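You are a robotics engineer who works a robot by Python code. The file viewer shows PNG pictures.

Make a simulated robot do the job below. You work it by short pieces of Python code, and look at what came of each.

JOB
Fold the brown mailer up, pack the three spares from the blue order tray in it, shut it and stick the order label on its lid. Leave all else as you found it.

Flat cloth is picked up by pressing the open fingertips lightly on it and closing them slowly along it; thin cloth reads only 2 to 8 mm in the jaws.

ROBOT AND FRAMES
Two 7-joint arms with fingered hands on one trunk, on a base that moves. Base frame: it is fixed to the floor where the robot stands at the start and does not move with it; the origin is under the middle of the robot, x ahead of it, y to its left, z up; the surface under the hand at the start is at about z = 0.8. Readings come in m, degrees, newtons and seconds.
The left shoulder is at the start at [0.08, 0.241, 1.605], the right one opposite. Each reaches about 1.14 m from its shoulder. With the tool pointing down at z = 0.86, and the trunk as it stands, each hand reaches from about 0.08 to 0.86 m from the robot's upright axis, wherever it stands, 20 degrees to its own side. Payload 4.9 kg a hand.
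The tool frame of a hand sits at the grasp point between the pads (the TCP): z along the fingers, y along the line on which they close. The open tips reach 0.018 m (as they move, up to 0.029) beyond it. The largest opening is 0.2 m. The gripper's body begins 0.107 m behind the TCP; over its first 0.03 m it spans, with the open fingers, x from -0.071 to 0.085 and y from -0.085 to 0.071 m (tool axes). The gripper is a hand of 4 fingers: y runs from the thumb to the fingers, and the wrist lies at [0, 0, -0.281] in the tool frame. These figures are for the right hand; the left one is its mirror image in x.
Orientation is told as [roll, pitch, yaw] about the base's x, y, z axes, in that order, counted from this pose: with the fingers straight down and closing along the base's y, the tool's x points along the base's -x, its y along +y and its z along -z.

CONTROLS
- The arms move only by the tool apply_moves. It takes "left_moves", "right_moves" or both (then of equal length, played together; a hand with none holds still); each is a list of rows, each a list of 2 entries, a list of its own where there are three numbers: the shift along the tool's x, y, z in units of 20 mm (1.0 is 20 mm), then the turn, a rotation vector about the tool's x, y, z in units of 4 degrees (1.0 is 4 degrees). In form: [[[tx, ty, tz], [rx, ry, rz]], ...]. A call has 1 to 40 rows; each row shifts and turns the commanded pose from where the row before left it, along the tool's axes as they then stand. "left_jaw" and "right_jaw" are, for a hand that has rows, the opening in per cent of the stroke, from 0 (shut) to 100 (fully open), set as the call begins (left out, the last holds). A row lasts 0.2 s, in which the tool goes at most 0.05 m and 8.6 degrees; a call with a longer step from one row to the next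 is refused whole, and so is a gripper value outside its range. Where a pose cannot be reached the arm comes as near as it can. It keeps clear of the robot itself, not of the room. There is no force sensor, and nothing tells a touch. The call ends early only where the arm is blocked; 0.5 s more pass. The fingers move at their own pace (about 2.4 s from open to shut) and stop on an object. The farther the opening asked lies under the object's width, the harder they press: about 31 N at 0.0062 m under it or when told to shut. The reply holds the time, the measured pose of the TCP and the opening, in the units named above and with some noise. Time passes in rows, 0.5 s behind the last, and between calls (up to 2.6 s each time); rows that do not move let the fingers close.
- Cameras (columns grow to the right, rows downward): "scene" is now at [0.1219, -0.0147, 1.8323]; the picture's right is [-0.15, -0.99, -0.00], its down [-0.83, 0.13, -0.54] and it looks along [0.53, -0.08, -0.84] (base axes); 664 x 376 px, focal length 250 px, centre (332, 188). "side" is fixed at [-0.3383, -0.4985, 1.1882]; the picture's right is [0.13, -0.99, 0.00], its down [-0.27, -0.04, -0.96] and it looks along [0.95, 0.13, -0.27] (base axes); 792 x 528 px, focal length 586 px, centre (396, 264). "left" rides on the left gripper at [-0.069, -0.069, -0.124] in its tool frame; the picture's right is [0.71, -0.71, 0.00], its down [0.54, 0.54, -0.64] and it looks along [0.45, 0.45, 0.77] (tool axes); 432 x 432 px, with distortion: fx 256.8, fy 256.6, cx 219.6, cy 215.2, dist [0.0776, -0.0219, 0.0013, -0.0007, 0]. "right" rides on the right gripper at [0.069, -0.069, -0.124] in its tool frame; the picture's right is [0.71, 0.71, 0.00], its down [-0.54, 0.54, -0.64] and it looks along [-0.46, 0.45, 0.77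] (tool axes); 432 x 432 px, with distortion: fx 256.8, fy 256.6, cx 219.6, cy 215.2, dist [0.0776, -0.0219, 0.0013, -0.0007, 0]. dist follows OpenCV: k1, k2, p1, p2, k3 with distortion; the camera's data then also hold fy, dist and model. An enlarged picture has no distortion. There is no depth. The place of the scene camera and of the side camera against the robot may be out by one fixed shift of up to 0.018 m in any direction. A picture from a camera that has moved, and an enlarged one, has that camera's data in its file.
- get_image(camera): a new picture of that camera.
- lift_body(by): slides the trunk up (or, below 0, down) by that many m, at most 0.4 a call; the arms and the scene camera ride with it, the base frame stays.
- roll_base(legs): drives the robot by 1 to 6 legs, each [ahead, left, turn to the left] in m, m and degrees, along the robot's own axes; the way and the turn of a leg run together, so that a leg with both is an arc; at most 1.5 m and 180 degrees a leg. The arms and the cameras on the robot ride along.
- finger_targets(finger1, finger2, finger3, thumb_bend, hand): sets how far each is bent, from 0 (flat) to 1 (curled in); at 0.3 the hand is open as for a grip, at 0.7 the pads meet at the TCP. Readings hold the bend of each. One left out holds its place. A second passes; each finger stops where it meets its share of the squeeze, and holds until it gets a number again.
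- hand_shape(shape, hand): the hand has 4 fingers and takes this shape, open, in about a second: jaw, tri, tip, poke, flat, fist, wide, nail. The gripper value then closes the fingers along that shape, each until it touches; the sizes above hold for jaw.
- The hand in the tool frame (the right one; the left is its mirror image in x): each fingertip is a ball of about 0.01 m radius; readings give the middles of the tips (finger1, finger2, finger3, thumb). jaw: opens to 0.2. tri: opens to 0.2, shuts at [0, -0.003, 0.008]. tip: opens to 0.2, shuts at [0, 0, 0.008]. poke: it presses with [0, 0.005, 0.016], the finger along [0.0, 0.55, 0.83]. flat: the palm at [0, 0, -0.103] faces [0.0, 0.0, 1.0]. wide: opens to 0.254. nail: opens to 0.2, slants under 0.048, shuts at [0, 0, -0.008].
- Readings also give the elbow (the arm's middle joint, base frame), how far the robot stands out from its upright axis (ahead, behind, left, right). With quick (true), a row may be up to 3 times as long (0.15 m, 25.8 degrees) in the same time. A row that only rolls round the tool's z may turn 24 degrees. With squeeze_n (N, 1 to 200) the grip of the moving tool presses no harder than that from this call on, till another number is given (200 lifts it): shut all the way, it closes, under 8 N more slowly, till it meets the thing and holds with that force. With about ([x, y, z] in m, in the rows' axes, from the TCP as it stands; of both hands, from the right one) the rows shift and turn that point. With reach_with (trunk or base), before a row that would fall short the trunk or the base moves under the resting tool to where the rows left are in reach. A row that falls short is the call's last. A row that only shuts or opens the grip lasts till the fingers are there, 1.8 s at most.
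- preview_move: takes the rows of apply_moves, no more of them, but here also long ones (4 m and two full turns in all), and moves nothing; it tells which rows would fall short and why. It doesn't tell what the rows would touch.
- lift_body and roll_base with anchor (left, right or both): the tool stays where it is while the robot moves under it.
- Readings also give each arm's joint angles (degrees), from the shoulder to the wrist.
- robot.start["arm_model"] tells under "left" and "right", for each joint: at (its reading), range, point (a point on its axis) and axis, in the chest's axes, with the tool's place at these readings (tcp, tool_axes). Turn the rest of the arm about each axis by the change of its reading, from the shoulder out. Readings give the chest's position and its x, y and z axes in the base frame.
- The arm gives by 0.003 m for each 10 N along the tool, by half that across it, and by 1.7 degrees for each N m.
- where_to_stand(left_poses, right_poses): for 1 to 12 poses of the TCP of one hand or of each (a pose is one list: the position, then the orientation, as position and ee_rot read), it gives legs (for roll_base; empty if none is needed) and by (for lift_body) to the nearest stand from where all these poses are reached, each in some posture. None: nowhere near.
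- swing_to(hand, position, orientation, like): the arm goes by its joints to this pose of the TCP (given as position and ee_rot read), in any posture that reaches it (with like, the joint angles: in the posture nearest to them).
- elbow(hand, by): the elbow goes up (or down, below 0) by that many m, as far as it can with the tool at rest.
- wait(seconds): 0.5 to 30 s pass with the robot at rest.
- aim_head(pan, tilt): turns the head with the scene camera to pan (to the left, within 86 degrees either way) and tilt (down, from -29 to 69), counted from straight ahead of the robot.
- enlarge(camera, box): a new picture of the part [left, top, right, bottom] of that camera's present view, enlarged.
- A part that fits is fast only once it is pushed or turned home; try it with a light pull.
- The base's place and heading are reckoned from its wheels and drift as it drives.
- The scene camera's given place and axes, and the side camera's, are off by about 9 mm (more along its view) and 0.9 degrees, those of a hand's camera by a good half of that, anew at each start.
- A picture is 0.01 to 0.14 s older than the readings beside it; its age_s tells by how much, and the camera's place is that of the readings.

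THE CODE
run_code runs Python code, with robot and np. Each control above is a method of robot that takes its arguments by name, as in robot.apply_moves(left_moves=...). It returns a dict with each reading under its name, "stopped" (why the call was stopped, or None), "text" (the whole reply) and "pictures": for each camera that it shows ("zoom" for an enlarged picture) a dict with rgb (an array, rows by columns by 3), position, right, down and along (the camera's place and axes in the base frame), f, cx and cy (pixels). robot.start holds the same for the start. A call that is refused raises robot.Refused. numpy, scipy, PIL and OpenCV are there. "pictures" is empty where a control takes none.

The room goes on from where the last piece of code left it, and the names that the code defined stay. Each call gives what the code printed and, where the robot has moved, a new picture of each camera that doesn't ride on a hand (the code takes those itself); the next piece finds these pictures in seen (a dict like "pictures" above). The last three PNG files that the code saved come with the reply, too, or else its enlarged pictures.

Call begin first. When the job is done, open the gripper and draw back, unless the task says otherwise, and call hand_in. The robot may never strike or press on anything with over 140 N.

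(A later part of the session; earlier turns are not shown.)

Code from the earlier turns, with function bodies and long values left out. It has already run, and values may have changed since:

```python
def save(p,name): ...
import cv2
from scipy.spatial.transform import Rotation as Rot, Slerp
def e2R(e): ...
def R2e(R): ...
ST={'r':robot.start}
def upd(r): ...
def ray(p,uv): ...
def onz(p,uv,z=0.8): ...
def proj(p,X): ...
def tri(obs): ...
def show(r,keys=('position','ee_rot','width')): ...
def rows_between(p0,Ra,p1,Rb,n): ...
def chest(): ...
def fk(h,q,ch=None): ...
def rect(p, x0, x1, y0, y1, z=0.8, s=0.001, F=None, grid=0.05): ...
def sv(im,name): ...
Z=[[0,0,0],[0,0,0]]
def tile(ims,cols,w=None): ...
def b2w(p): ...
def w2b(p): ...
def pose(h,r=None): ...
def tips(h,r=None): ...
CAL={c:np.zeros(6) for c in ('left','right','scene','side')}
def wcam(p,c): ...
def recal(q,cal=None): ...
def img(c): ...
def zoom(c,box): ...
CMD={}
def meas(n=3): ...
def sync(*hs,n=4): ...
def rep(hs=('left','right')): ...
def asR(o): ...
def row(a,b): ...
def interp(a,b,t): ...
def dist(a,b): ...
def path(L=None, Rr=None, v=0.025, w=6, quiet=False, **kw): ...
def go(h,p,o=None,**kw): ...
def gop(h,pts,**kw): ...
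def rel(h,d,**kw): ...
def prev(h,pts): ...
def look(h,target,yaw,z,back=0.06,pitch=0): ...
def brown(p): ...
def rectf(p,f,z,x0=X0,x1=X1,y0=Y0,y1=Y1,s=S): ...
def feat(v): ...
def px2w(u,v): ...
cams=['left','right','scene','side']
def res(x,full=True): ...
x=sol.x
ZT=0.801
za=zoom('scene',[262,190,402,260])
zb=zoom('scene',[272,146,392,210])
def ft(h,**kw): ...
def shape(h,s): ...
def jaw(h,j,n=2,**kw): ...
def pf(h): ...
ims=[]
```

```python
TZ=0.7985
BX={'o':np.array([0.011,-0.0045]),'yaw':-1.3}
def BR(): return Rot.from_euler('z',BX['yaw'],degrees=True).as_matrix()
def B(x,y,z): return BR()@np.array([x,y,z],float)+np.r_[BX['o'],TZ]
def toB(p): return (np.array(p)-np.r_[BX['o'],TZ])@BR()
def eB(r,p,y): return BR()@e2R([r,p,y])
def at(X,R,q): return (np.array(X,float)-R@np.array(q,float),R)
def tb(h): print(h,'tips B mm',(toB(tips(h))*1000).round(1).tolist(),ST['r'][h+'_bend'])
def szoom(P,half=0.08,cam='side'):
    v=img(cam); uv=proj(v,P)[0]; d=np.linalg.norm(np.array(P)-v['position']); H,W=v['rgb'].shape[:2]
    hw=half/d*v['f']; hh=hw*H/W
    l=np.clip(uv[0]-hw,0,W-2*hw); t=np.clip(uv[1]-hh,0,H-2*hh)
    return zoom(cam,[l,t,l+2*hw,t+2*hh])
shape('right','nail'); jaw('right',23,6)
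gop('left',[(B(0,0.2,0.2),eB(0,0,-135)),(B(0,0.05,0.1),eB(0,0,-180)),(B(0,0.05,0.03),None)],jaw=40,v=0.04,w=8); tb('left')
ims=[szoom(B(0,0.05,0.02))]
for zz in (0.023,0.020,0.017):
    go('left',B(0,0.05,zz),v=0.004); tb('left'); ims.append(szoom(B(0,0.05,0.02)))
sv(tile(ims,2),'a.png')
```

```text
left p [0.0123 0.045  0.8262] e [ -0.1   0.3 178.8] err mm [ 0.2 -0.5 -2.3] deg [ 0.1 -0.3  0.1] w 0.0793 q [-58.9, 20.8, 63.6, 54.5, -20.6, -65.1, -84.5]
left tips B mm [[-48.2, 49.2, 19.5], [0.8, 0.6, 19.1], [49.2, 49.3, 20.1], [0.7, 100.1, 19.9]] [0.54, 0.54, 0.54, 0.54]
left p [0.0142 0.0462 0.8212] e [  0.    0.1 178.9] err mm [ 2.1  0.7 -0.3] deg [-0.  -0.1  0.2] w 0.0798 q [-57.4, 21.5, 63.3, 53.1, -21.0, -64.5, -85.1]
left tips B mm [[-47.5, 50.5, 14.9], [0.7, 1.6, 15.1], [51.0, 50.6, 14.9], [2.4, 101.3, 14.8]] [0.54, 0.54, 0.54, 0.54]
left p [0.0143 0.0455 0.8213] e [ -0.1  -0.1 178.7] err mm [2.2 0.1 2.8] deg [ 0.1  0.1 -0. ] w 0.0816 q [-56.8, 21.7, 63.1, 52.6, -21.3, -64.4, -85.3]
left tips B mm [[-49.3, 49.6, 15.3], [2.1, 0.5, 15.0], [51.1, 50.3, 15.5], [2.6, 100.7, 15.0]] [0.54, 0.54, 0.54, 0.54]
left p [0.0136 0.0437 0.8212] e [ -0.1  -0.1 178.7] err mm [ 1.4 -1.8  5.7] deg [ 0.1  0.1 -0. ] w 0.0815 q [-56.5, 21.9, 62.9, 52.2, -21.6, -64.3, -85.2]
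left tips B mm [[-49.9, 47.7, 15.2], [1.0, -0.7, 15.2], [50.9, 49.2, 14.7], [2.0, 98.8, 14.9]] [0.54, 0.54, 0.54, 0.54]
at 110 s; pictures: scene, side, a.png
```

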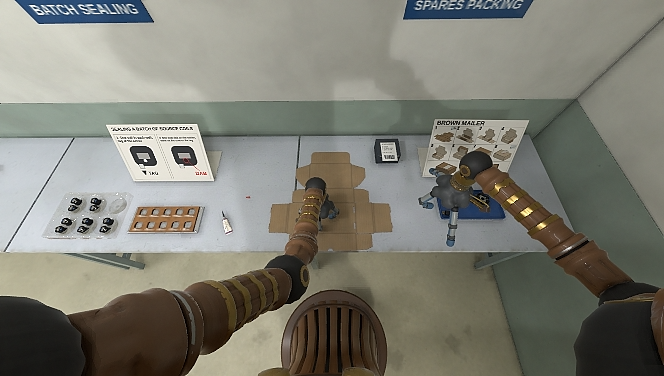

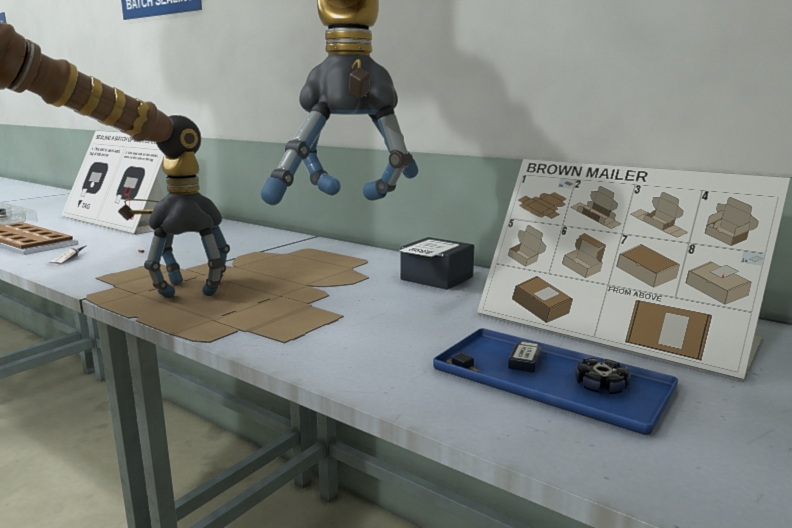

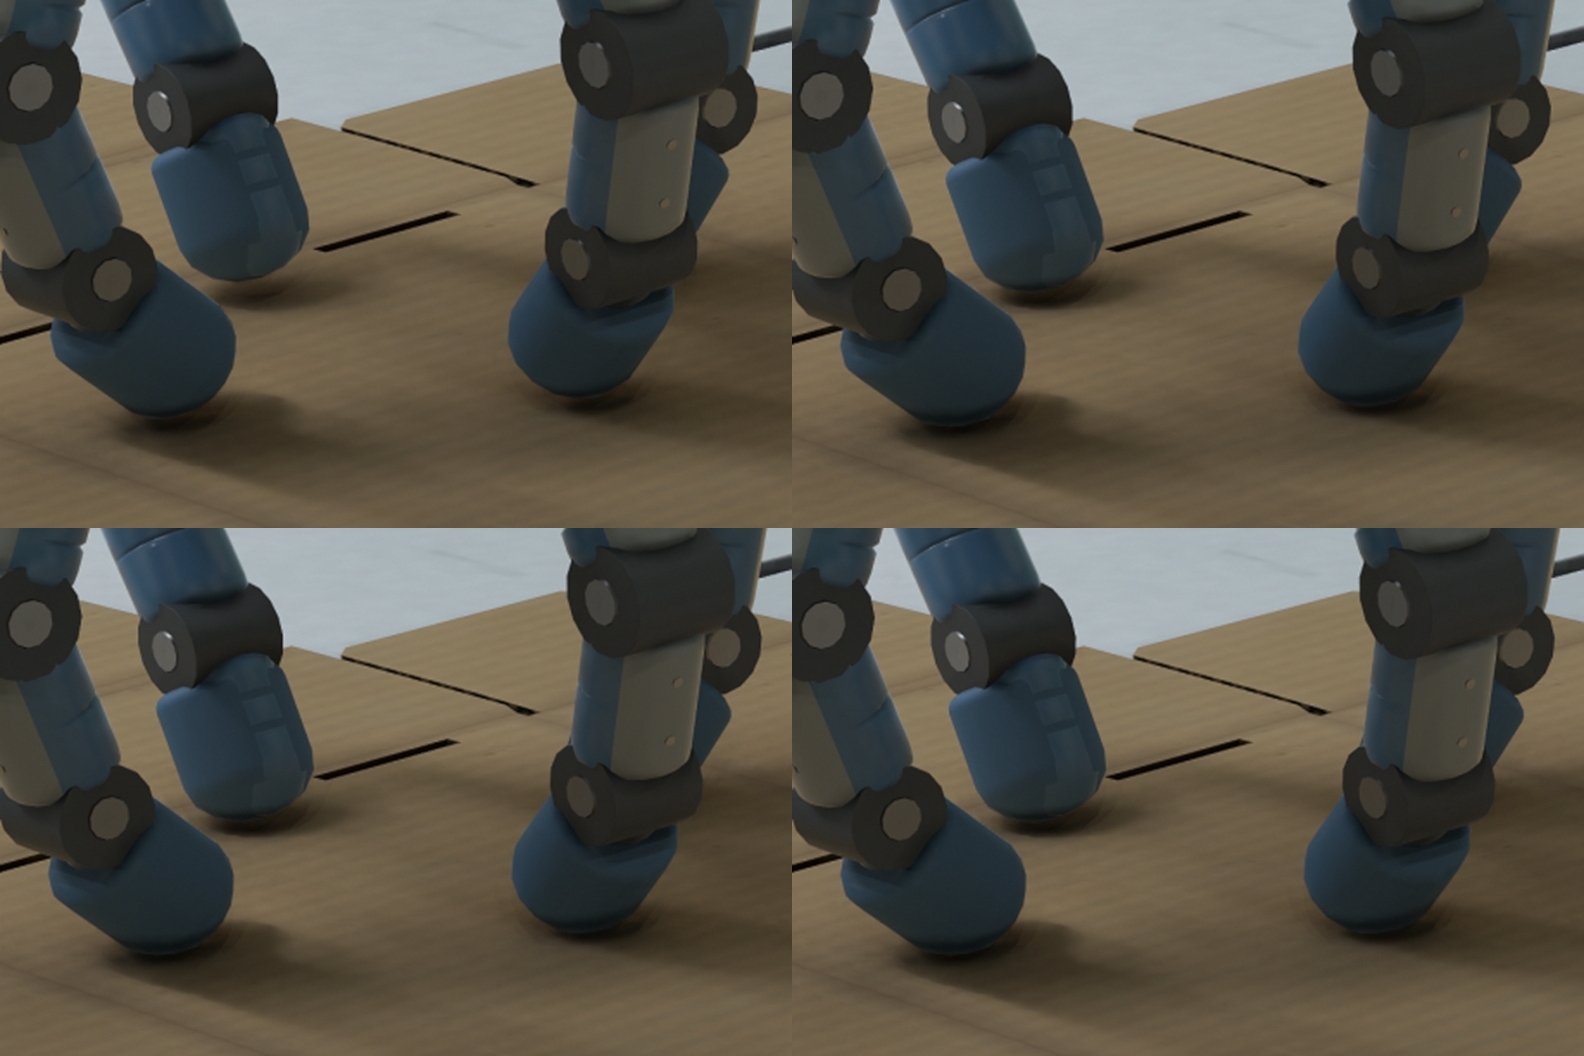

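```python
TZ=0.800
rel('left',[0,0,0.002],v=0.004)
QN=np.array([0,-0.0335,-0.008])
Rn=eB(4,0,0)
print((Rn@np.array([[0,-0.0335,-0.008],[0,0.0325,-0.008]]).T).T)
gop('right',[at(B(-0.112,-0.212,0.1),Rn,QN),at(B(-0.112,-0.212,0.02),Rn,QN)]); tb('right')
ims=[]
for zz in (0.013,0.010,0.008):
    go('right',*at(B(-0.112,-0.212,zz),Rn,QN),v=0.004); tb('right'); ims.append(szoom(B(-0.112,-0.2,0.01),0.06))
ims.append(img('right'))
sv(tile(ims,2),'a.png')
```

```text
left p [0.014  0.0437 0.8217] e [  0.2  -0.1 178.7] err mm [ 1.9 -1.8  4.2] deg [-0.2  0.1  0. ] w 0.0793 q [-56.6, 21.8, 63.0, 52.5, -21.1, -64.5, -85.4]
[[-0.0008 -0.034   0.0056]
 [ 0.0007  0.0319  0.0102]]
right p [-0.1064 -0.1813  0.8151] e [ 4.   0.4 -1.4] err mm [-1.4 -1.4  0.7] deg [ 0.   0.4 -0.1] w 0.047 q [76.3, 23.9, -121.0, 75.7, 26.2, -62.5, -54.2]
right tips B mm [[-258.7, -180.2, 29.2], [-113.5, -147.8, 24.5], [32.9, -181.0, 26.9], [-113.4, -213.1, 20.1]] [0.0, 0.66, 0.0, 0.56]
right p [-0.1062 -0.1818  0.8082] e [ 4.   0.3 -1.4] err mm [-1.2 -1.9  0.8] deg [ 0.   0.3 -0.1] w 0.047 q [75.6, 23.4, -120.3, 74.3, 26.0, -61.6, -54.6]
right tips B mm [[-258.4, -180.7, 22.0], [-113.2, -148.3, 17.6], [33.2, -181.5, 20.3], [-113.1, -213.7, 13.2]] [0.0, 0.66, 0.0, 0.56]
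right p [-0.1059 -0.1804  0.8054] e [ 4.   0.3 -1.4] err mm [-0.9 -0.5  1. ] deg [ 0.   0.3 -0.1] w 0.047 q [75.0, 23.1, -119.6, 73.6, 26.0, -61.3, -54.9]
right tips B mm [[-258.2, -179.3, 19.2], [-113.0, -146.9, 14.8], [33.4, -180.1, 17.5], [-112.9, -212.3, 10.4]] [0.0, 0.66, 0.0, 0.56]
right p [-0.1055 -0.1806  0.8027] e [ 4.   0.3 -1.4] err mm [-0.5 -0.6  0.3] deg [ 0.   0.3 -0.1] w 0.047 q [74.7, 22.9, -119.3, 73.1, 25.9, -61.1, -55.0]
right tips B mm [[-257.8, -179.4, 16.5], [-112.6, -147.0, 12.1], [33.8, -180.2, 14.8], [-112.0, -210.6, 8.3]] [0.0, 0.66, 0.0, 0.56]
at 117 s; pictures: scene, side, a.png
```

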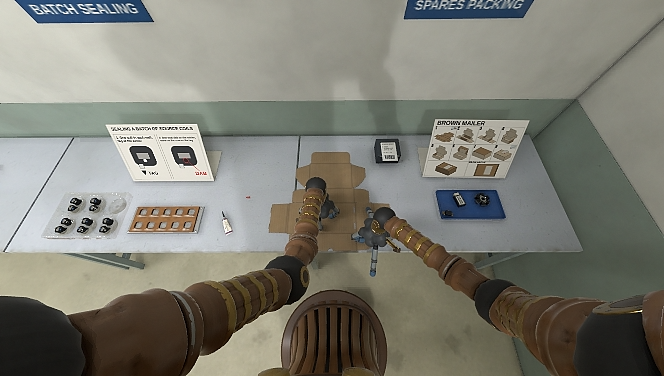

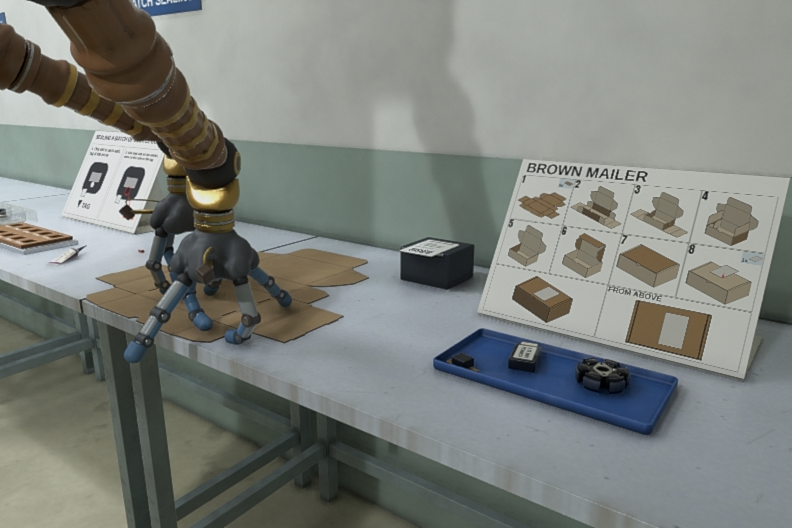

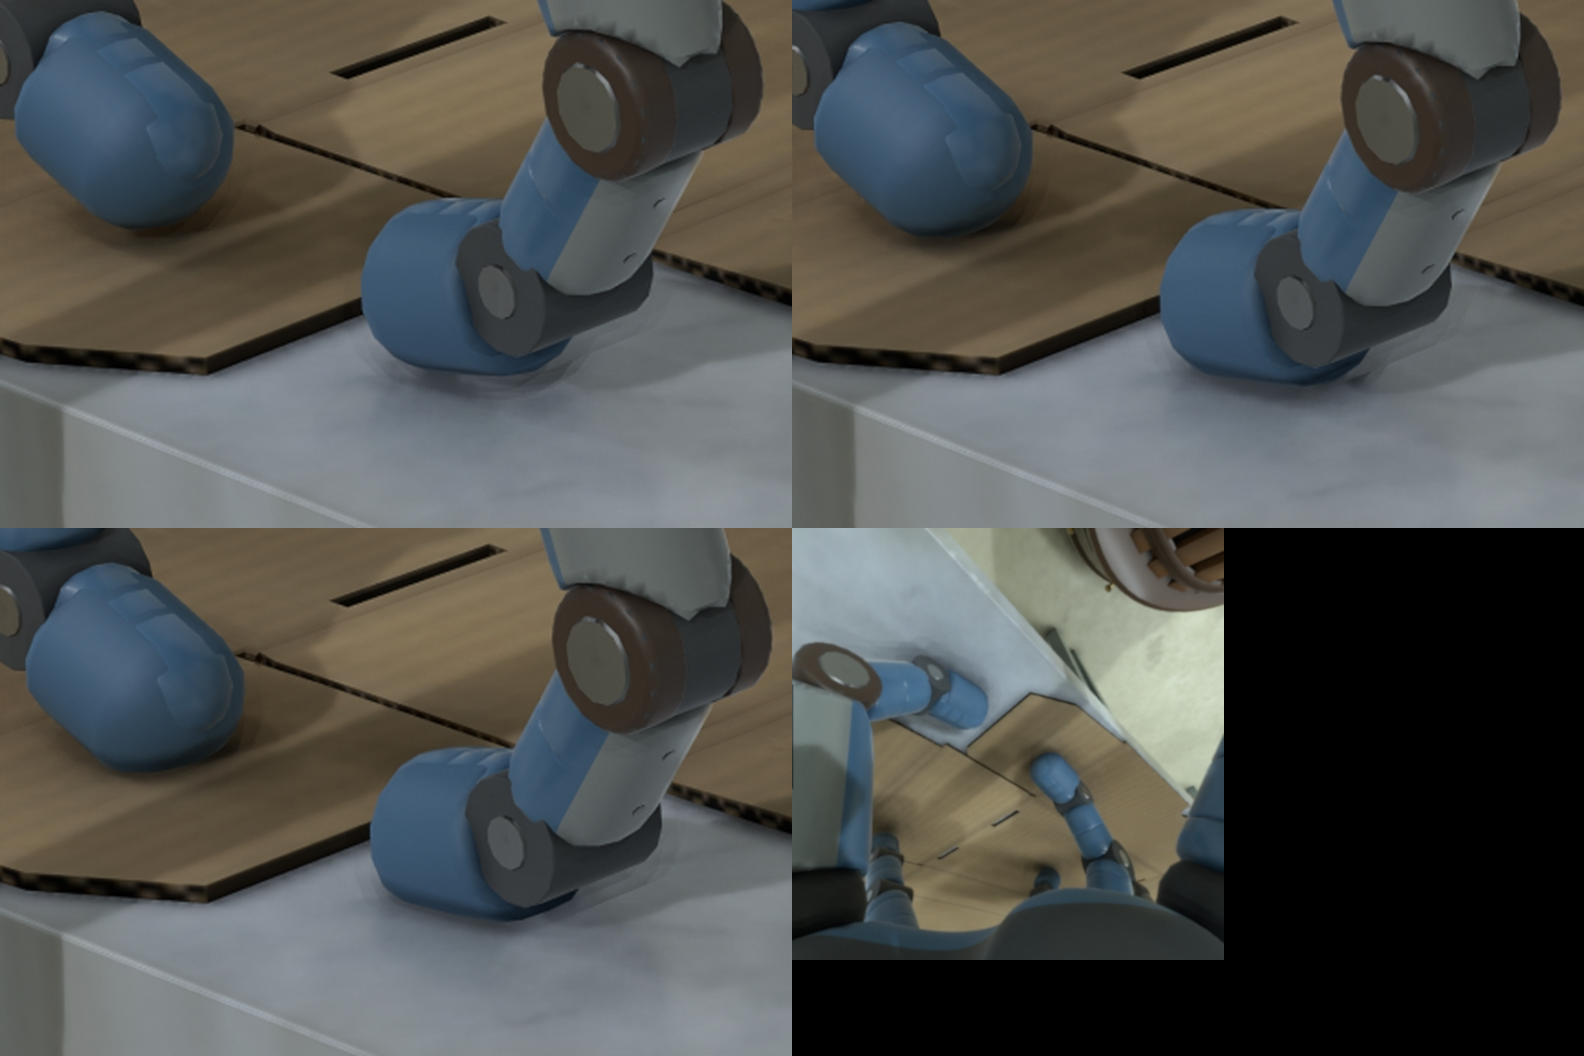

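```python
Rn=eB(7,0,0)
go('right',*at(B(-0.112,-0.212,0.0085),Rn,QN),v=0.004,w=2)
ims=[]
for yy in (-0.204,-0.198,-0.192,-0.186):
    go('right',*at(B(-0.112,yy,0.0085),Rn,QN),v=0.003); tb('right'); ims.append(szoom(B(-0.112,-0.19,0.01),0.06))
sv(tile(ims,2),'a.png')
save(zoom('right',[110,110,270,270]),'b.png')
```

```text
right p [-0.1072 -0.1793  0.8055] e [ 6.8  0.1 -1.5] err mm [-2.2  0.4  0.9] deg [-0.2  0.1 -0.2] w 0.047 q [76.5, 23.9, -120.5, 73.7, 29.6, -59.3, -57.4]
right p [-0.1062 -0.1721  0.8058] e [ 6.8  0.2 -1.5] err mm [-1.4 -0.4  1.2] deg [-0.2  0.2 -0.2] w 0.0469 q [76.6, 22.9, -119.9, 73.6, 28.6, -59.8, -57.5]
right tips B mm [[-258.8, -171.4, 19.3], [-113.4, -139.1, 16.8], [32.8, -172.7, 18.1], [-113.6, -202.9, 9.0]] [0.0, 0.66, 0.0, 0.56]
right p [-0.106  -0.1667  0.8051] e [ 6.8  0.1 -1.5] err mm [-1.3 -1.   0.5] deg [-0.2  0.1 -0.2] w 0.0469 q [75.9, 22.4, -119.4, 73.3, 28.2, -59.9, -57.3]
right tips B mm [[-258.6, -165.9, 18.3], [-113.3, -133.6, 16.1], [33.0, -167.2, 17.6], [-112.8, -198.5, 9.5]] [0.0, 0.66, 0.0, 0.56]
right p [-0.1055 -0.164   0.8076] e [ 6.4  0.2 -1.5] err mm [-1.  -4.4  3. ] deg [-0.6  0.2 -0.2] w 0.0475 q [75.4, 22.2, -119.1, 73.5, 27.4, -60.5, -56.5]
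right tips B mm [[-258.2, -163.2, 21.1], [-112.9, -131.0, 18.3], [33.3, -164.5, 19.9], [-113.0, -197.9, 10.6]] [0.0, 0.66, 0.0, 0.55]
right p [-0.1057 -0.1592  0.8067] e [ 6.4  0.2 -1.5] err mm [-1.3 -5.5  2.1] deg [-0.6  0.2 -0.2] w 0.0475 q [74.9, 21.7, -118.8, 73.3, 27.1, -60.5, -56.2]
right tips B mm [[-258.6, -158.3, 20.2], [-113.3, -126.1, 17.4], [33.0, -159.6, 19.0], [-113.7, -192.4, 10.1]] [0.0, 0.66, 0.0, 0.55]
at 121 s; pictures: scene, side, a.png, b.png
```

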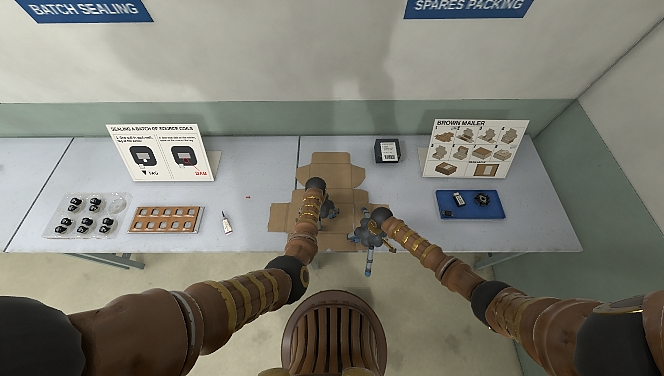

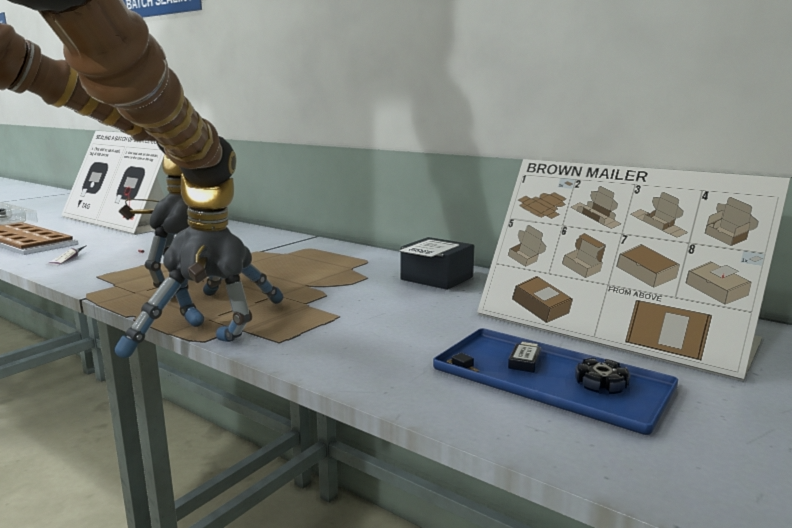

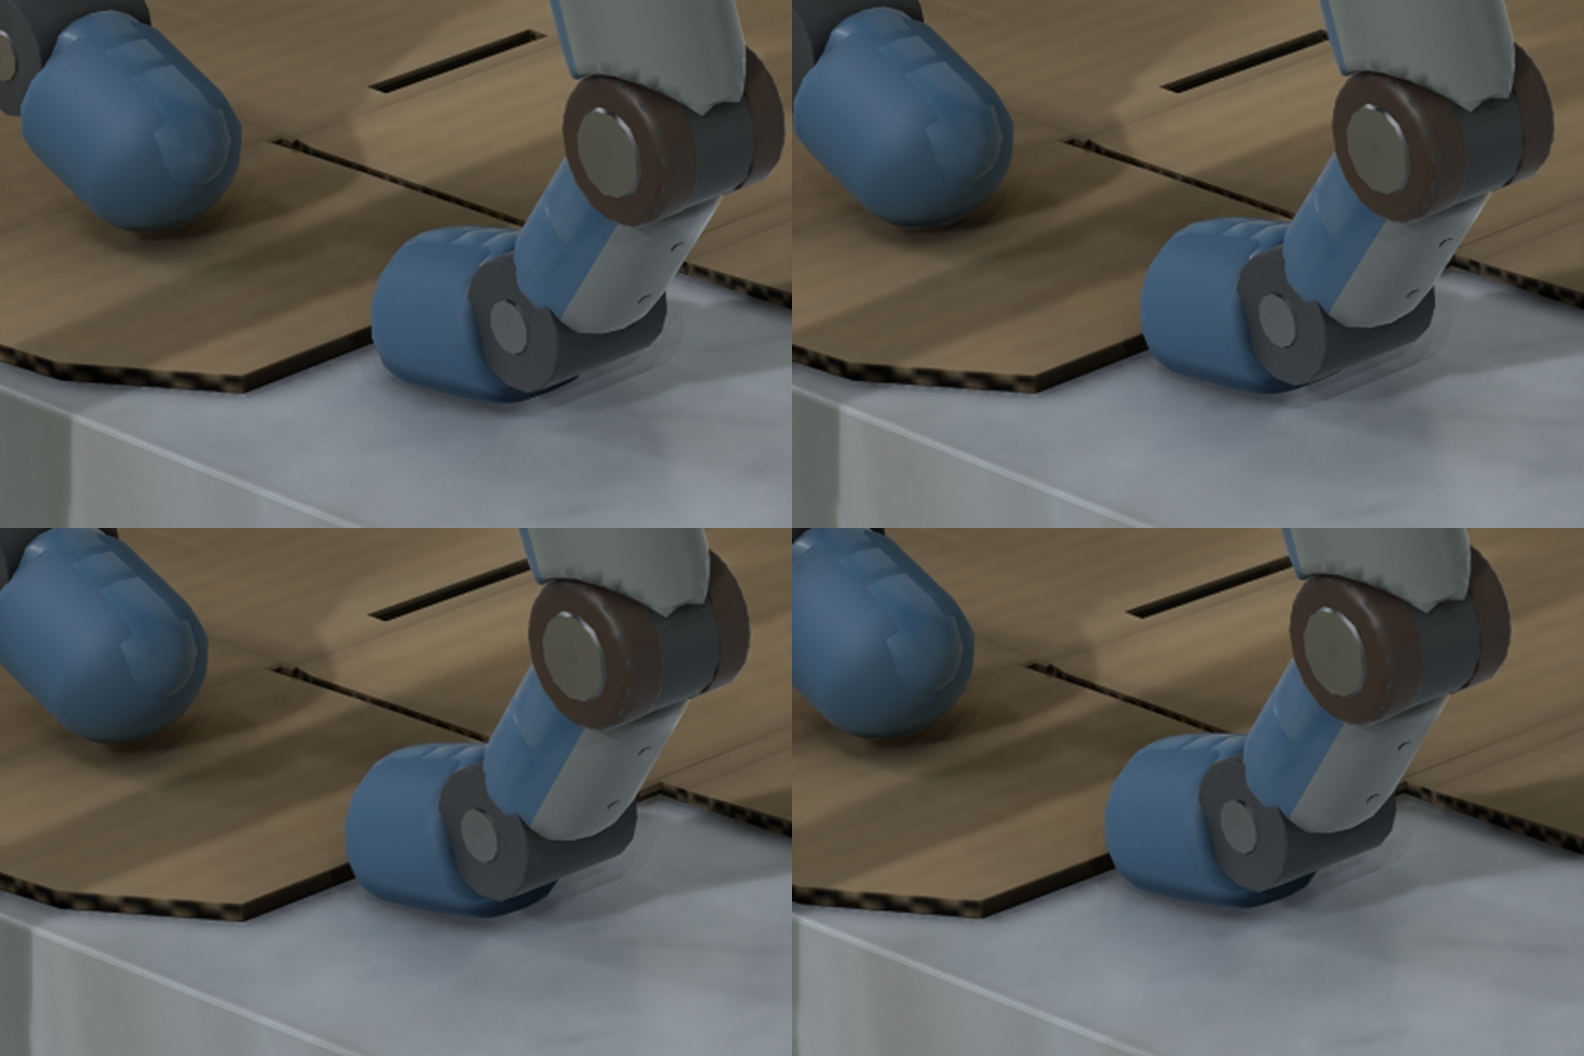

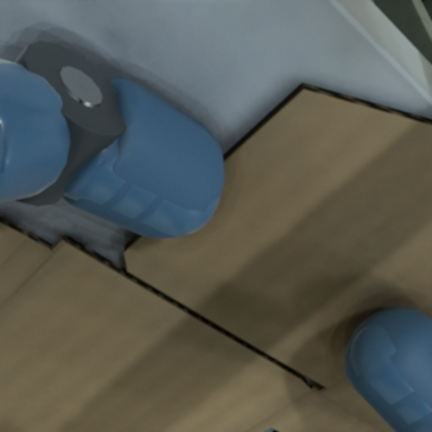

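```python
ims=[]
for yy,zz in ((-0.187,0.013),(-0.187,0.018),(-0.186,0.024),(-0.184,0.030)):
    go('right',*at(B(-0.112,yy,zz),Rn,QN),v=0.002); tb('right'); ims.append(szoom(B(-0.112,-0.19,0.01),0.06))
sv(tile(ims,2),'a.png')
```

```text
right p [-0.1059 -0.1603  0.8087] e [ 6.6  0.3 -1.6] err mm [-1.4 -5.6 -0.4] deg [-0.4  0.3 -0.3] w 0.0475 q [75.2, 22.0, -119.0, 73.7, 27.4, -60.7, -56.2]
right tips B mm [[-258.6, -159.2, 22.5], [-113.3, -127.2, 19.6], [33.0, -161.0, 20.7], [-113.2, -192.2, 10.8]] [0.0, 0.66, 0.0, 0.56]
right p [-0.1065 -0.1584  0.8137] e [ 6.6  0.3 -1.6] err mm [-2.  -3.7 -0.4] deg [-0.4  0.3 -0.3] w 0.0471 q [75.7, 22.5, -119.7, 75.0, 27.5, -61.4, -55.6]
right tips B mm [[-259.3, -157.4, 27.5], [-113.9, -125.4, 24.6], [32.3, -159.2, 25.7], [-113.8, -190.4, 15.8]] [0.0, 0.66, 0.0, 0.56]
right p [-0.1061 -0.1578  0.8201] e [ 6.5  0.3 -1.6] err mm [-1.7 -4.1 -0. ] deg [-0.5  0.3 -0.3] w 0.0471 q [76.0, 22.8, -120.2, 76.2, 27.4, -62.2, -54.9]
right tips B mm [[-259.0, -156.7, 33.9], [-113.6, -124.7, 30.9], [32.6, -158.5, 32.1], [-114.0, -191.2, 22.9]] [0.0, 0.66, 0.0, 0.56]
right p [-0.1034 -0.1521  0.8271] e [ 6.7  0.3 -1.5] err mm [ 0.9 -0.4  1. ] deg [-0.3  0.3 -0.2] w 0.0442 q [76.1, 23.0, -120.5, 77.4, 27.6, -62.8, -54.5]
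right tips B mm [[-256.4, -151.2, 40.9], [-111.1, -119.0, 38.0], [35.2, -152.5, 39.1], [-111.9, -181.6, 31.2]] [0.0, 0.66, 0.0, 0.56]
at 126 s; pictures: scene, side, a.png
```

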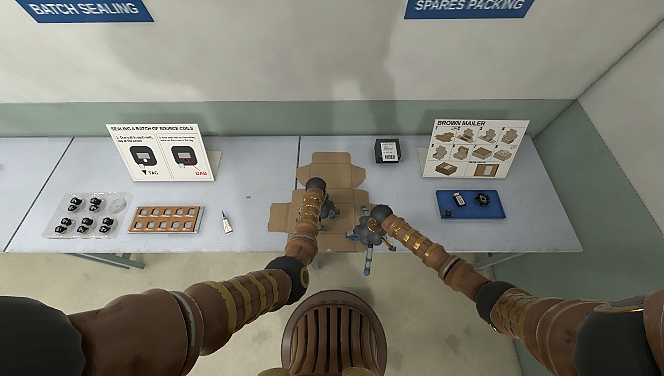

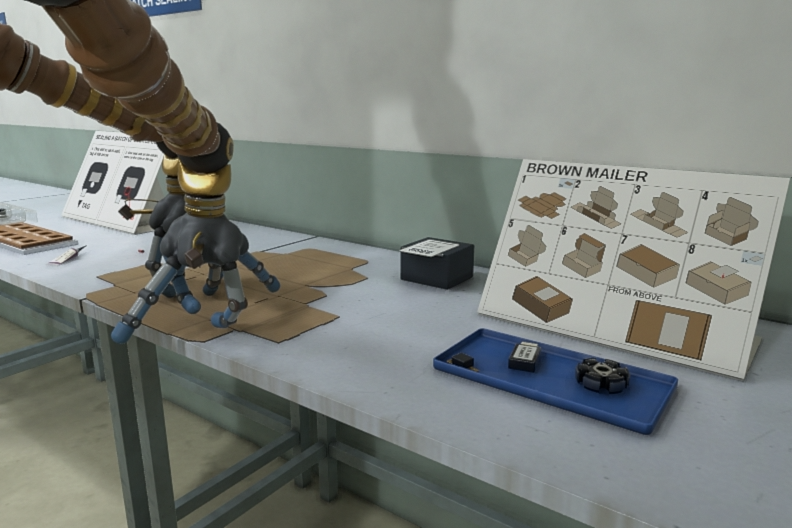

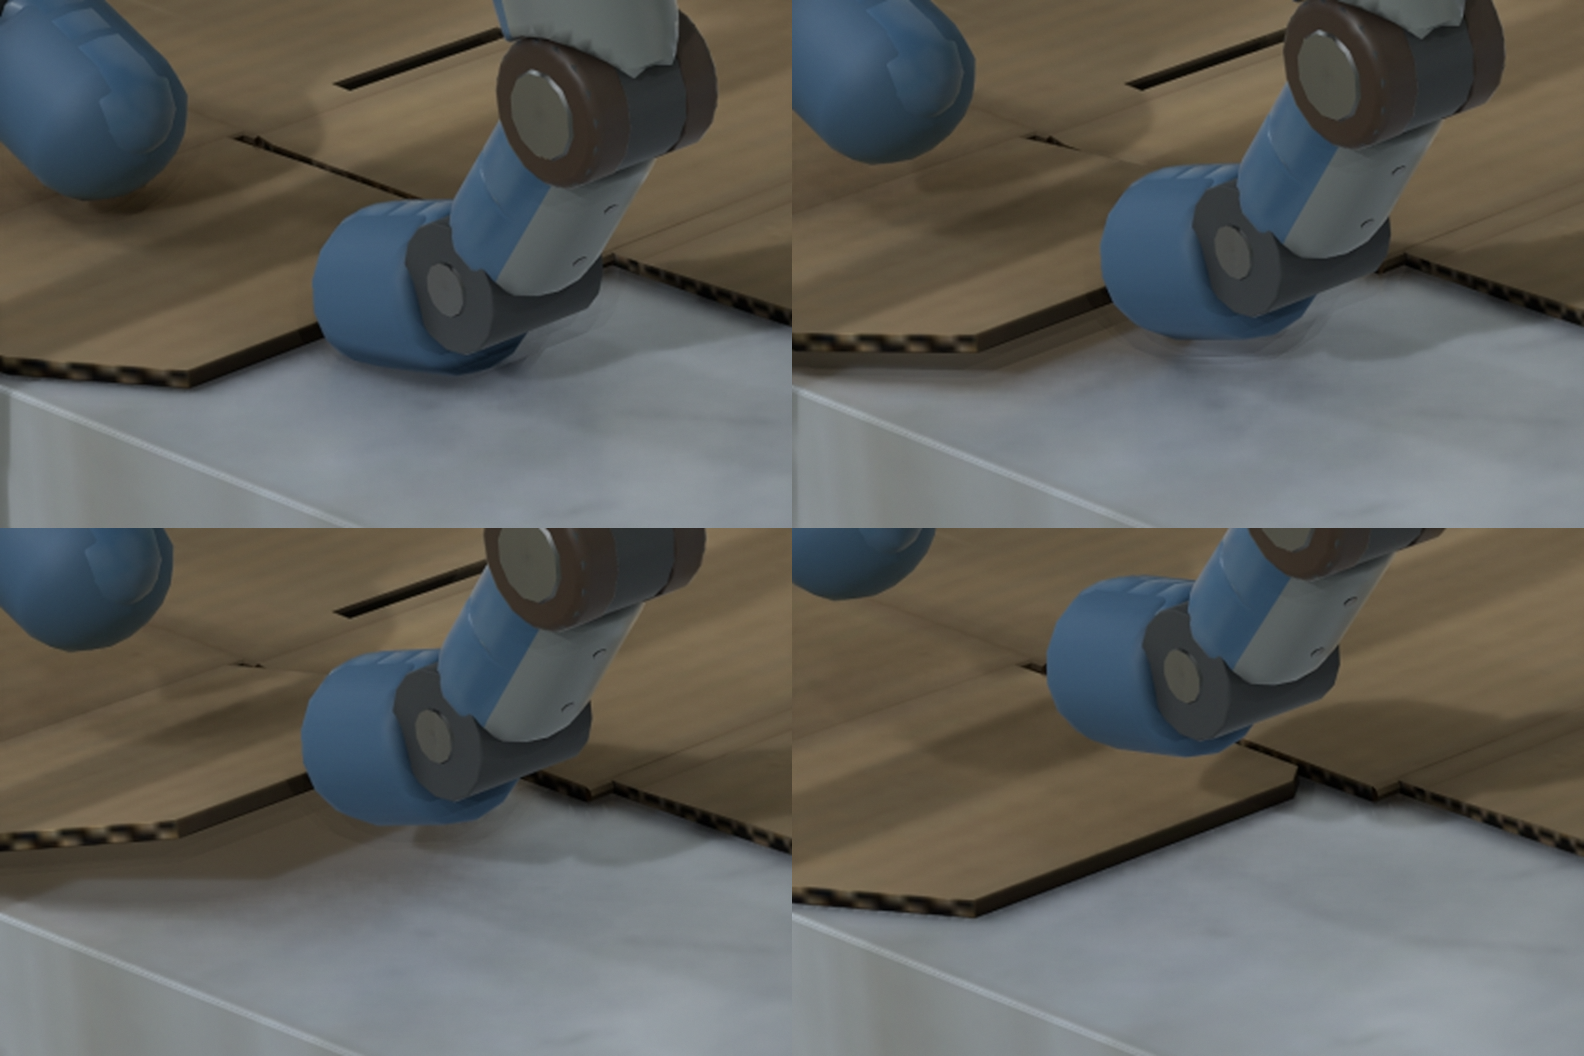

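```python
gop('right',[(CMD['right'][0]+[0,-0.02,0.06],None),(B(-0.15,-0.33,0.15),eB(0,0,0))])
def top(z=0.803,cam='scene',half=0.36,c=(0.1,0),s=0.001,x0=-0.22,x1=0.42,y0=-0.32,y1=0.32,P=None):
    v=img(cam); uv=proj(v,[[x0,y0,z],[x0,y1,z],[x1,y0,z],[x1,y1,z]])
    b=[max(0,uv[:,0].min()),max(0,uv[:,1].min()),min(v['rgb'].shape[1],uv[:,0].max()),min(v['rgb'].shape[0],uv[:,1].max())]
    zz=zoom(cam,b); return rect(zz,x0,x1,y0,y1,z=z,s=s)
a=top()
rel('left',[-0.03,0,0],v=0.004); tb('left')
sv(tile([a,top()],2),'a.png')
```

```text
right p [-0.1446 -0.3313  0.9511] e [-0.1 -0.1 -1.2] err mm [ 1.8 -0.3  1.1] deg [-0.1 -0.1  0.1] w 0.0469 q [93.1, 44.9, -132.2, 103.5, 33.0, -72.7, -51.8]
left p [-0.0112  0.0442  0.8214] e [  0.3   0.3 178.8] err mm [ 6.7 -1.3  3.9] deg [-0.3 -0.3  0.1] w 0.0799 q [-64.5, 16.7, 63.7, 58.6, -15.8, -66.6, -82.0]
left tips B mm [[-71.2, 48.2, 13.4], [-21.9, -2.0, 13.7], [26.1, 48.1, 14.1], [-23.5, 98.5, 13.5]] [0.54, 0.54, 0.54, 0.54]
at 131 s; pictures: scene, side, a.png
```

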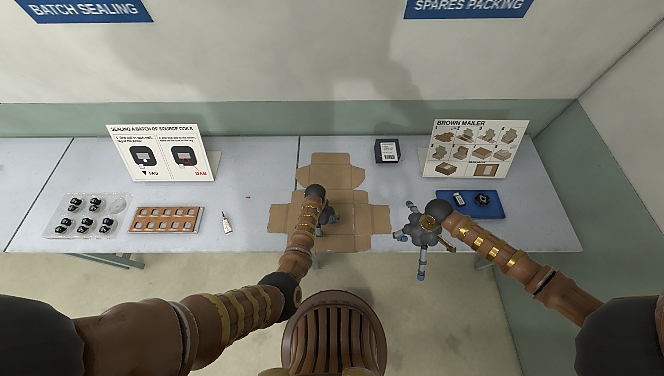

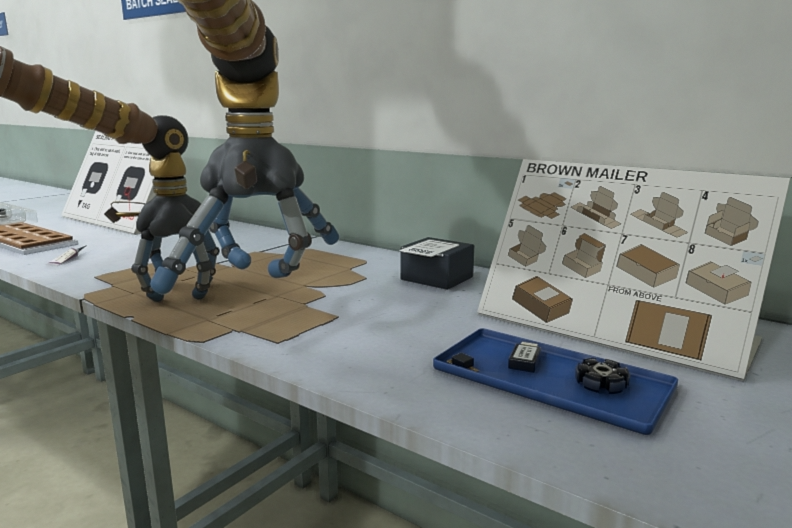

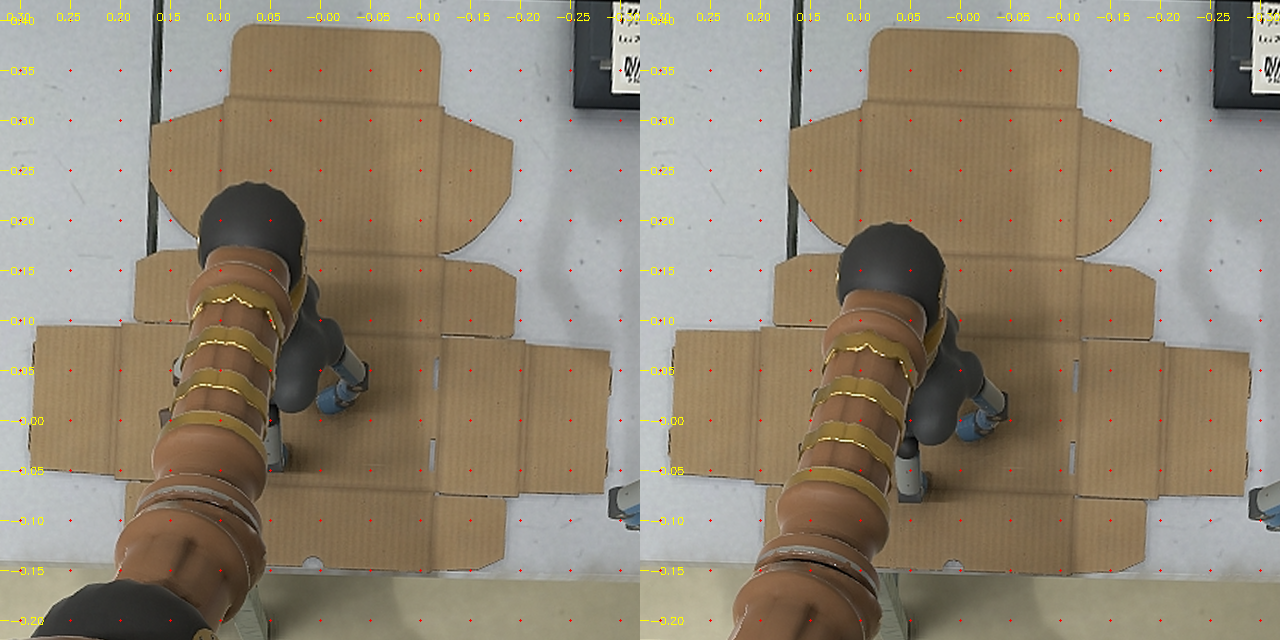

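```python
rel('left',[0.005,0,0.0],v=0.005,quiet=True)
gop('left',[(CMD['left'][0]+[0,0,0.03],None),(B(-0.1,0.33,0.15),None)],jaw=10)
shape('right','poke'); upd(robot.wait(seconds=1)); pf('right')
def model(ang=None):
    a=dict(front=0,back=0,lid=0,tuck=0,eFR=0,eFL=0,eBR=0,eBL=0,sR=0,sL=0,tR=0,tL=0,iR=0,iL=0,fR=0,fL=0); a.update(ang or {})
    def H(p,ax,deg):
        T=np.eye(4); Rr=Rot.from_rotvec(np.radians(deg)*np.array(ax,float)).as_matrix(); p=np.array([p[0],p[1],0.0015]); T[:3,:3]=Rr; T[:3,3]=p-Rr@p; return T
    P={}
    def add(n,T,pts): P[n]=(np.c_[np.array(pts,float),np.full(len(pts),0.0015),np.ones(len(pts))]@T.T)[:,:3]
    D=0.077;W=0.1175;I=np.eye(4)
    add('floor',I,[(-D,-.12),(D,-.12),(D,.12),(-D,.12)])
    Tf=H((-D,0),(0,1,0),a['front']); add('front',Tf,[(-D,-W),(-D,W),(-.157,W),(-.157,-W)])
    Tb=H((D,0),(0,-1,0),a['back']); add('back',Tb,[(D,-W),(D,W),(.158,W),(.158,-W)])
    Tl=Tb@H((.158,0),(0,-1,0),a['lid']); add('lid',Tl,[(.158,-.11),(.158,.11),(.309,.11),(.309,-.11)])
    Tt=Tl@H((.309,0),(0,-1,0),a['tuck']); add('tuck',Tt,[(.309,-.105),(.309,.105),(.365,.105),(.378,.099),(.383,.085),(.383,-.085),(.378,-.099),(.365,-.105)])
    for s,n in ((-1,'R'),(1,'L')):
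        ax=(s,0,0)
        add('eF'+n,Tf@H((0,s*W),ax,a['eF'+n]),[(-.079,s*W),(-.079,s*.1905),(-.139,s*.1905),(-.151,s*.165),(-.155,s*W)])
        add('eB'+n,Tb@H((0,s*W),ax,a['eB'+n]),[(.079,s*W),(.079,s*.1905),(.139,s*.1905),(.151,s*.165),(.155,s*W)])
        Ts=H((0,s*.12),ax,a['s'+n]); add('s'+n,Ts,[(-.078,s*.12),(.078,s*.12),(.078,s*.2025),(-.078,s*.2025)])
        T2=Ts@H((0,s*.2025),ax,a['t'+n]); add('t'+n,T2,[(-.074,s*.2025),(.074,s*.2025),(.074,s*.2085),(-.074,s*.2085)])
        T3=T2@H((0,s*.2085),ax,a['i'+n]); add('i'+n,T3,[(-.074,s*.2085),(.074,s*.2085),(.072,s*.287),(-.072,s*.287)])
        add('f'+n,Tl@H((0,s*.11),ax,a['f'+n]),[(.161,s*.11),(.165,s*.13),(.19,s*.157),(.225,s*.181),(.279,s*.181),(.303,s*.11)])
    return P
def overlay(v,ang=None,col=(0,255,0),only=None):
    im=np.asarray(v['rgb']).astype('uint8').copy()
    for n,p in model(ang).items():
        if only and n not in only: continue
        uv=proj(v,[B(*q) for q in p]); cv2.polylines(im,[np.round(uv*16).astype('int32')],True,col,1,cv2.LINE_AA,4)
    return im
def topB(z=0.003,cam='scene',s=0.001,x0=-0.2,x1=0.42,y0=-0.32,y1=0.32,ang=None,v=None,grid=0.05):
    if v is None:
        v=img(cam); uv=proj(v,[B(x0,y0,z),B(x0,y1,z),B(x1,y0,z),B(x1,y1,z)])
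        v=zoom(cam,[max(0,uv[:,0].min()),max(0,uv[:,1].min()),min(v['rgb'].shape[1],uv[:,0].max()),min(v['rgb'].shape[0],uv[:,1].max())])
    im=rect(v,x0,x1,y0,y1,z=z,s=s,F=(B(0,0,0),BR()),grid=grid)
    if ang is not None:
        for n,p in model(ang).items():
            uv=np.c_[(y1-p[:,1])/s,(x1-p[:,0])/s]; cv2.polylines(im,[np.round(uv*16).astype('int32')],True,(0,255,0),1,cv2.LINE_AA,4)
    return im
BX['o']=np.array([0.007,0.003]); BX['yaw']=-1.9
sv(topB(ang={},s=0.0006,x1=0.2),'a.png')
```

```text
left p [-0.0815  0.329   0.9476] e [ -0.1   0.3 178.8] err mm [ 0.   1.3 -2.4] deg [ 0.1 -0.3  0.1] w 0.0201 q [-70.0, -23.7, 59.4, 96.8, 20.3, -84.1, -79.3]
poke [0.75, 0.75, 0.75, 0.81] [[0.0341, -0.0003, -0.0397], [0.0003, 0.0346, -0.0379], [-0.0341, 0.0004, -0.0398], [-0.0001, -0.0004, 0.0074]] 0.0002
at 138 s; pictures: scene, side, a.png
```

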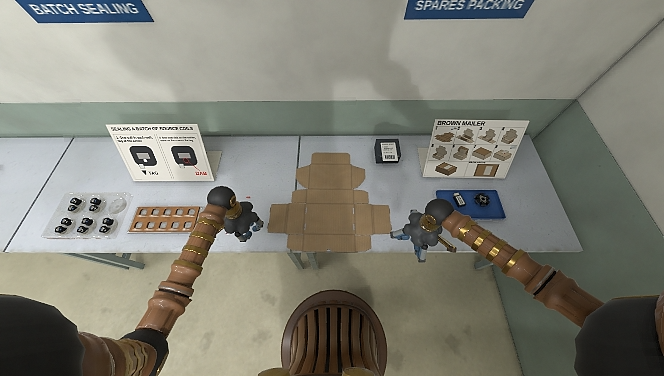

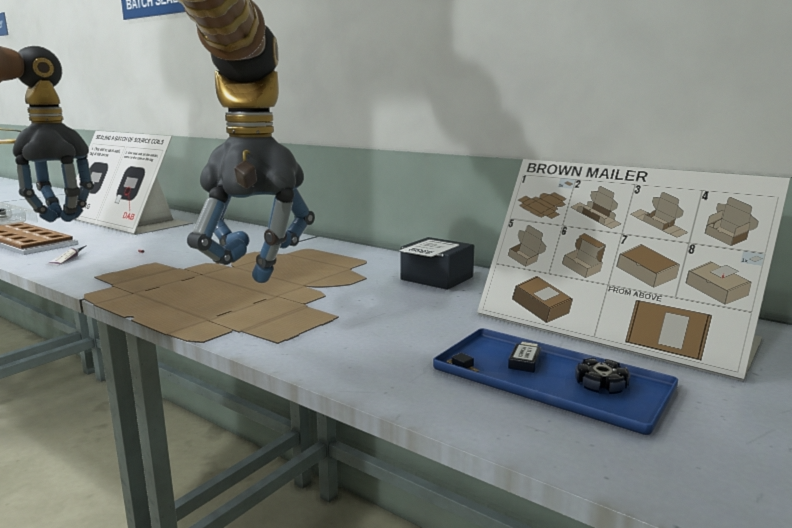

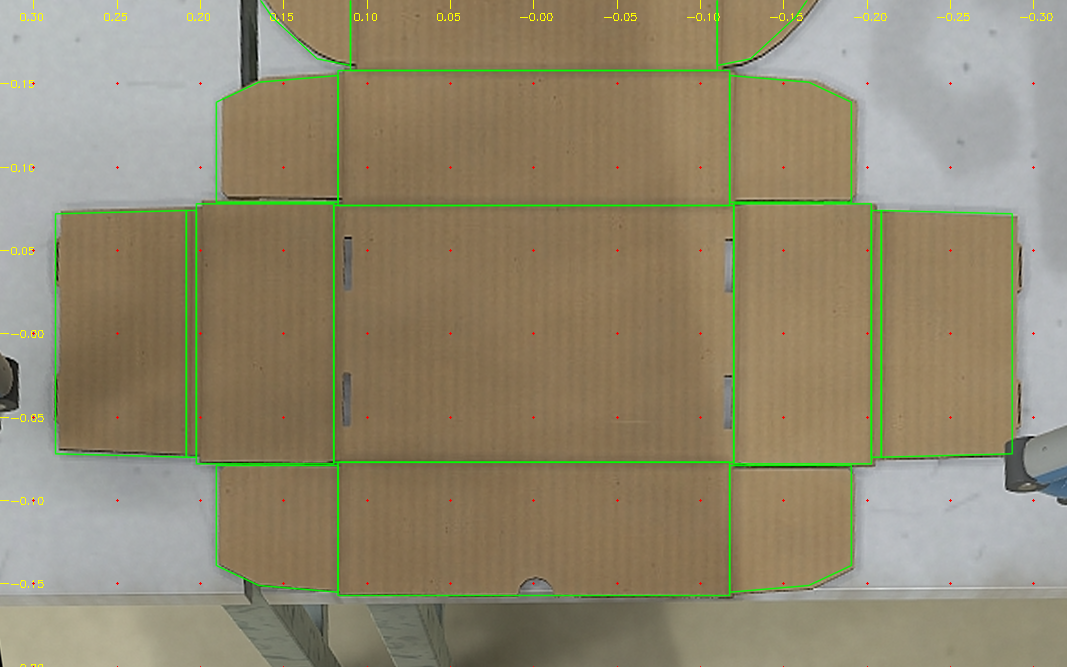

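```python
BX['o']=np.array([0.0075,0.0005]); BX['yaw']=-2.1
shape('left','poke'); upd(robot.wait(seconds=1)); pf('left')
QP=np.array([0,0,0.0075])
RL=eB(0,0,-180); RR=eB(0,0,0)
def two(pl,pr,Rl=None,Rr=None,ql=QP,qr=QP):
    return at(pl,CMD['left'][1] if Rl is None else Rl,ql),at(pr,CMD['right'][1] if Rr is None else Rr,qr)
def go2(pairs,**kw): return path(L=[p[0] for p in pairs],Rr=[p[1] for p in pairs],**kw)
go2([two(B(0.09,0.245,z),B(0.09,-0.245,z),RL,RR) for z in (0.08,0.02)])
go2([two(B(0.09,0.245,0.009),B(0.09,-0.245,0.009))],v=0.004); tb('left'); tb('right')
go2([two(B(0.055,0.245,0.009),B(0.055,-0.245,0.009))],v=0.004); tb('left'); tb('right')
save(szoom(B(0.06,-0.245,0.01),0.08),'b.png')
go2([two(B(0.062,0.245,0.015),B(0.062,-0.245,0.015)),two(B(0.03,0.33,0.12),B(0.03,-0.33,0.12))])
sv(topB(ang={},s=0.0006,x1=0.2),'a.png')
```

```text
poke [0.75, 0.75, 0.75, 0.8] [[-0.0343, 0.0003, -0.0384], [0.0004, 0.0338, -0.0388], [0.0338, 0.001, -0.0393], [0.0002, 0.0004, 0.0071]] 0.0
left p [0.1066 0.2429 0.8273] e [ -0.1   0.3 178.2] err mm [ 0.1  0.8 -0.2] deg [ 0.1 -0.3  0.3] w 0.0 q [-19.0, 27.7, 47.6, 39.7, -22.9, -60.6, -104.4]
right p [ 0.0894 -0.2472  0.8283] e [ 0.   0.2 -2.1] err mm [1.  0.4 0.8] deg [ 0.   0.2 -0. ] w 0.0002 q [29.6, 36.5, -85.0, 42.0, 45.6, -55.6, -64.6]
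left p [0.1077 0.2428 0.8195] e [ -0.2   0.3 178.2] err mm [1.3 0.8 3. ] deg [ 0.2 -0.3  0.3] w 0.0 q [-16.3, 29.4, 46.7, 34.6, -24.8, -57.7, -103.6]
right p [ 0.0893 -0.2494  0.8181] e [-0.1  0.1 -2.2] err mm [ 0.9 -1.7  1.6] deg [-0.1  0.1 -0.1] w 0.0002 q [26.6, 36.5, -83.5, 37.7, 47.2, -53.3, -66.3]
left tips B mm [[56.8, 245.2, 57.7], [91.7, 211.9, 58.2], [124.9, 244.8, 59.0], [91.3, 244.8, 12.8]] [0.75, 0.75, 0.75, 0.81]
right tips B mm [[56.9, -246.9, 57.9], [90.7, -212.0, 55.9], [125.1, -246.3, 57.8], [91.5, -245.1, 11.2]] [0.75, 0.75, 0.75, 0.81]
left p [0.0745 0.2431 0.8197] e [  0.    0.6 178.2] err mm [ 3.  -0.2  3.2] deg [-0.  -0.6  0.3] w 0.0 q [-24.1, 22.2, 48.0, 47.0, -18.2, -62.7, -104.1]
right p [ 0.0555 -0.2483  0.8198] e [ 0.  -0.1 -2.2] err mm [ 2.  -2.   3.3] deg [-0.  -0.1 -0.1] w 0.0002 q [37.8, 33.6, -90.3, 49.9, 40.8, -57.1, -61.4]
left tips B mm [[23.3, 244.4, 57.7], [58.2, 211.1, 58.5], [91.4, 244.1, 59.4], [58.0, 246.3, 11.6]] [0.75, 0.75, 0.75, 0.83]
right tips B mm [[22.9, -247.1, 59.4], [56.8, -212.3, 57.7], [91.1, -246.6, 59.7], [56.9, -247.4, 10.8]] [0.75, 0.75, 0.75, 0.79]
left p [0.0508 0.3278 0.9288] e [  0.    0.4 178.2] err mm [ 1.3 -1.3  1.3] deg [-0.  -0.4  0.3] w 0.0 q [-28.8, 13.2, 51.1, 75.6, -10.1, -83.5, -111.3]
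right p [ 0.0243 -0.3323  0.9293] e [ 0.   0.1 -2.1] err mm [-1.1 -1.9  1.8] deg [ 0.   0.1 -0. ] w 0.0002 q [66.6, 36.7, -102.0, 78.5, 37.4, -73.5, -62.9]
at 152 s; pictures: scene, side, b.png, a.png
```

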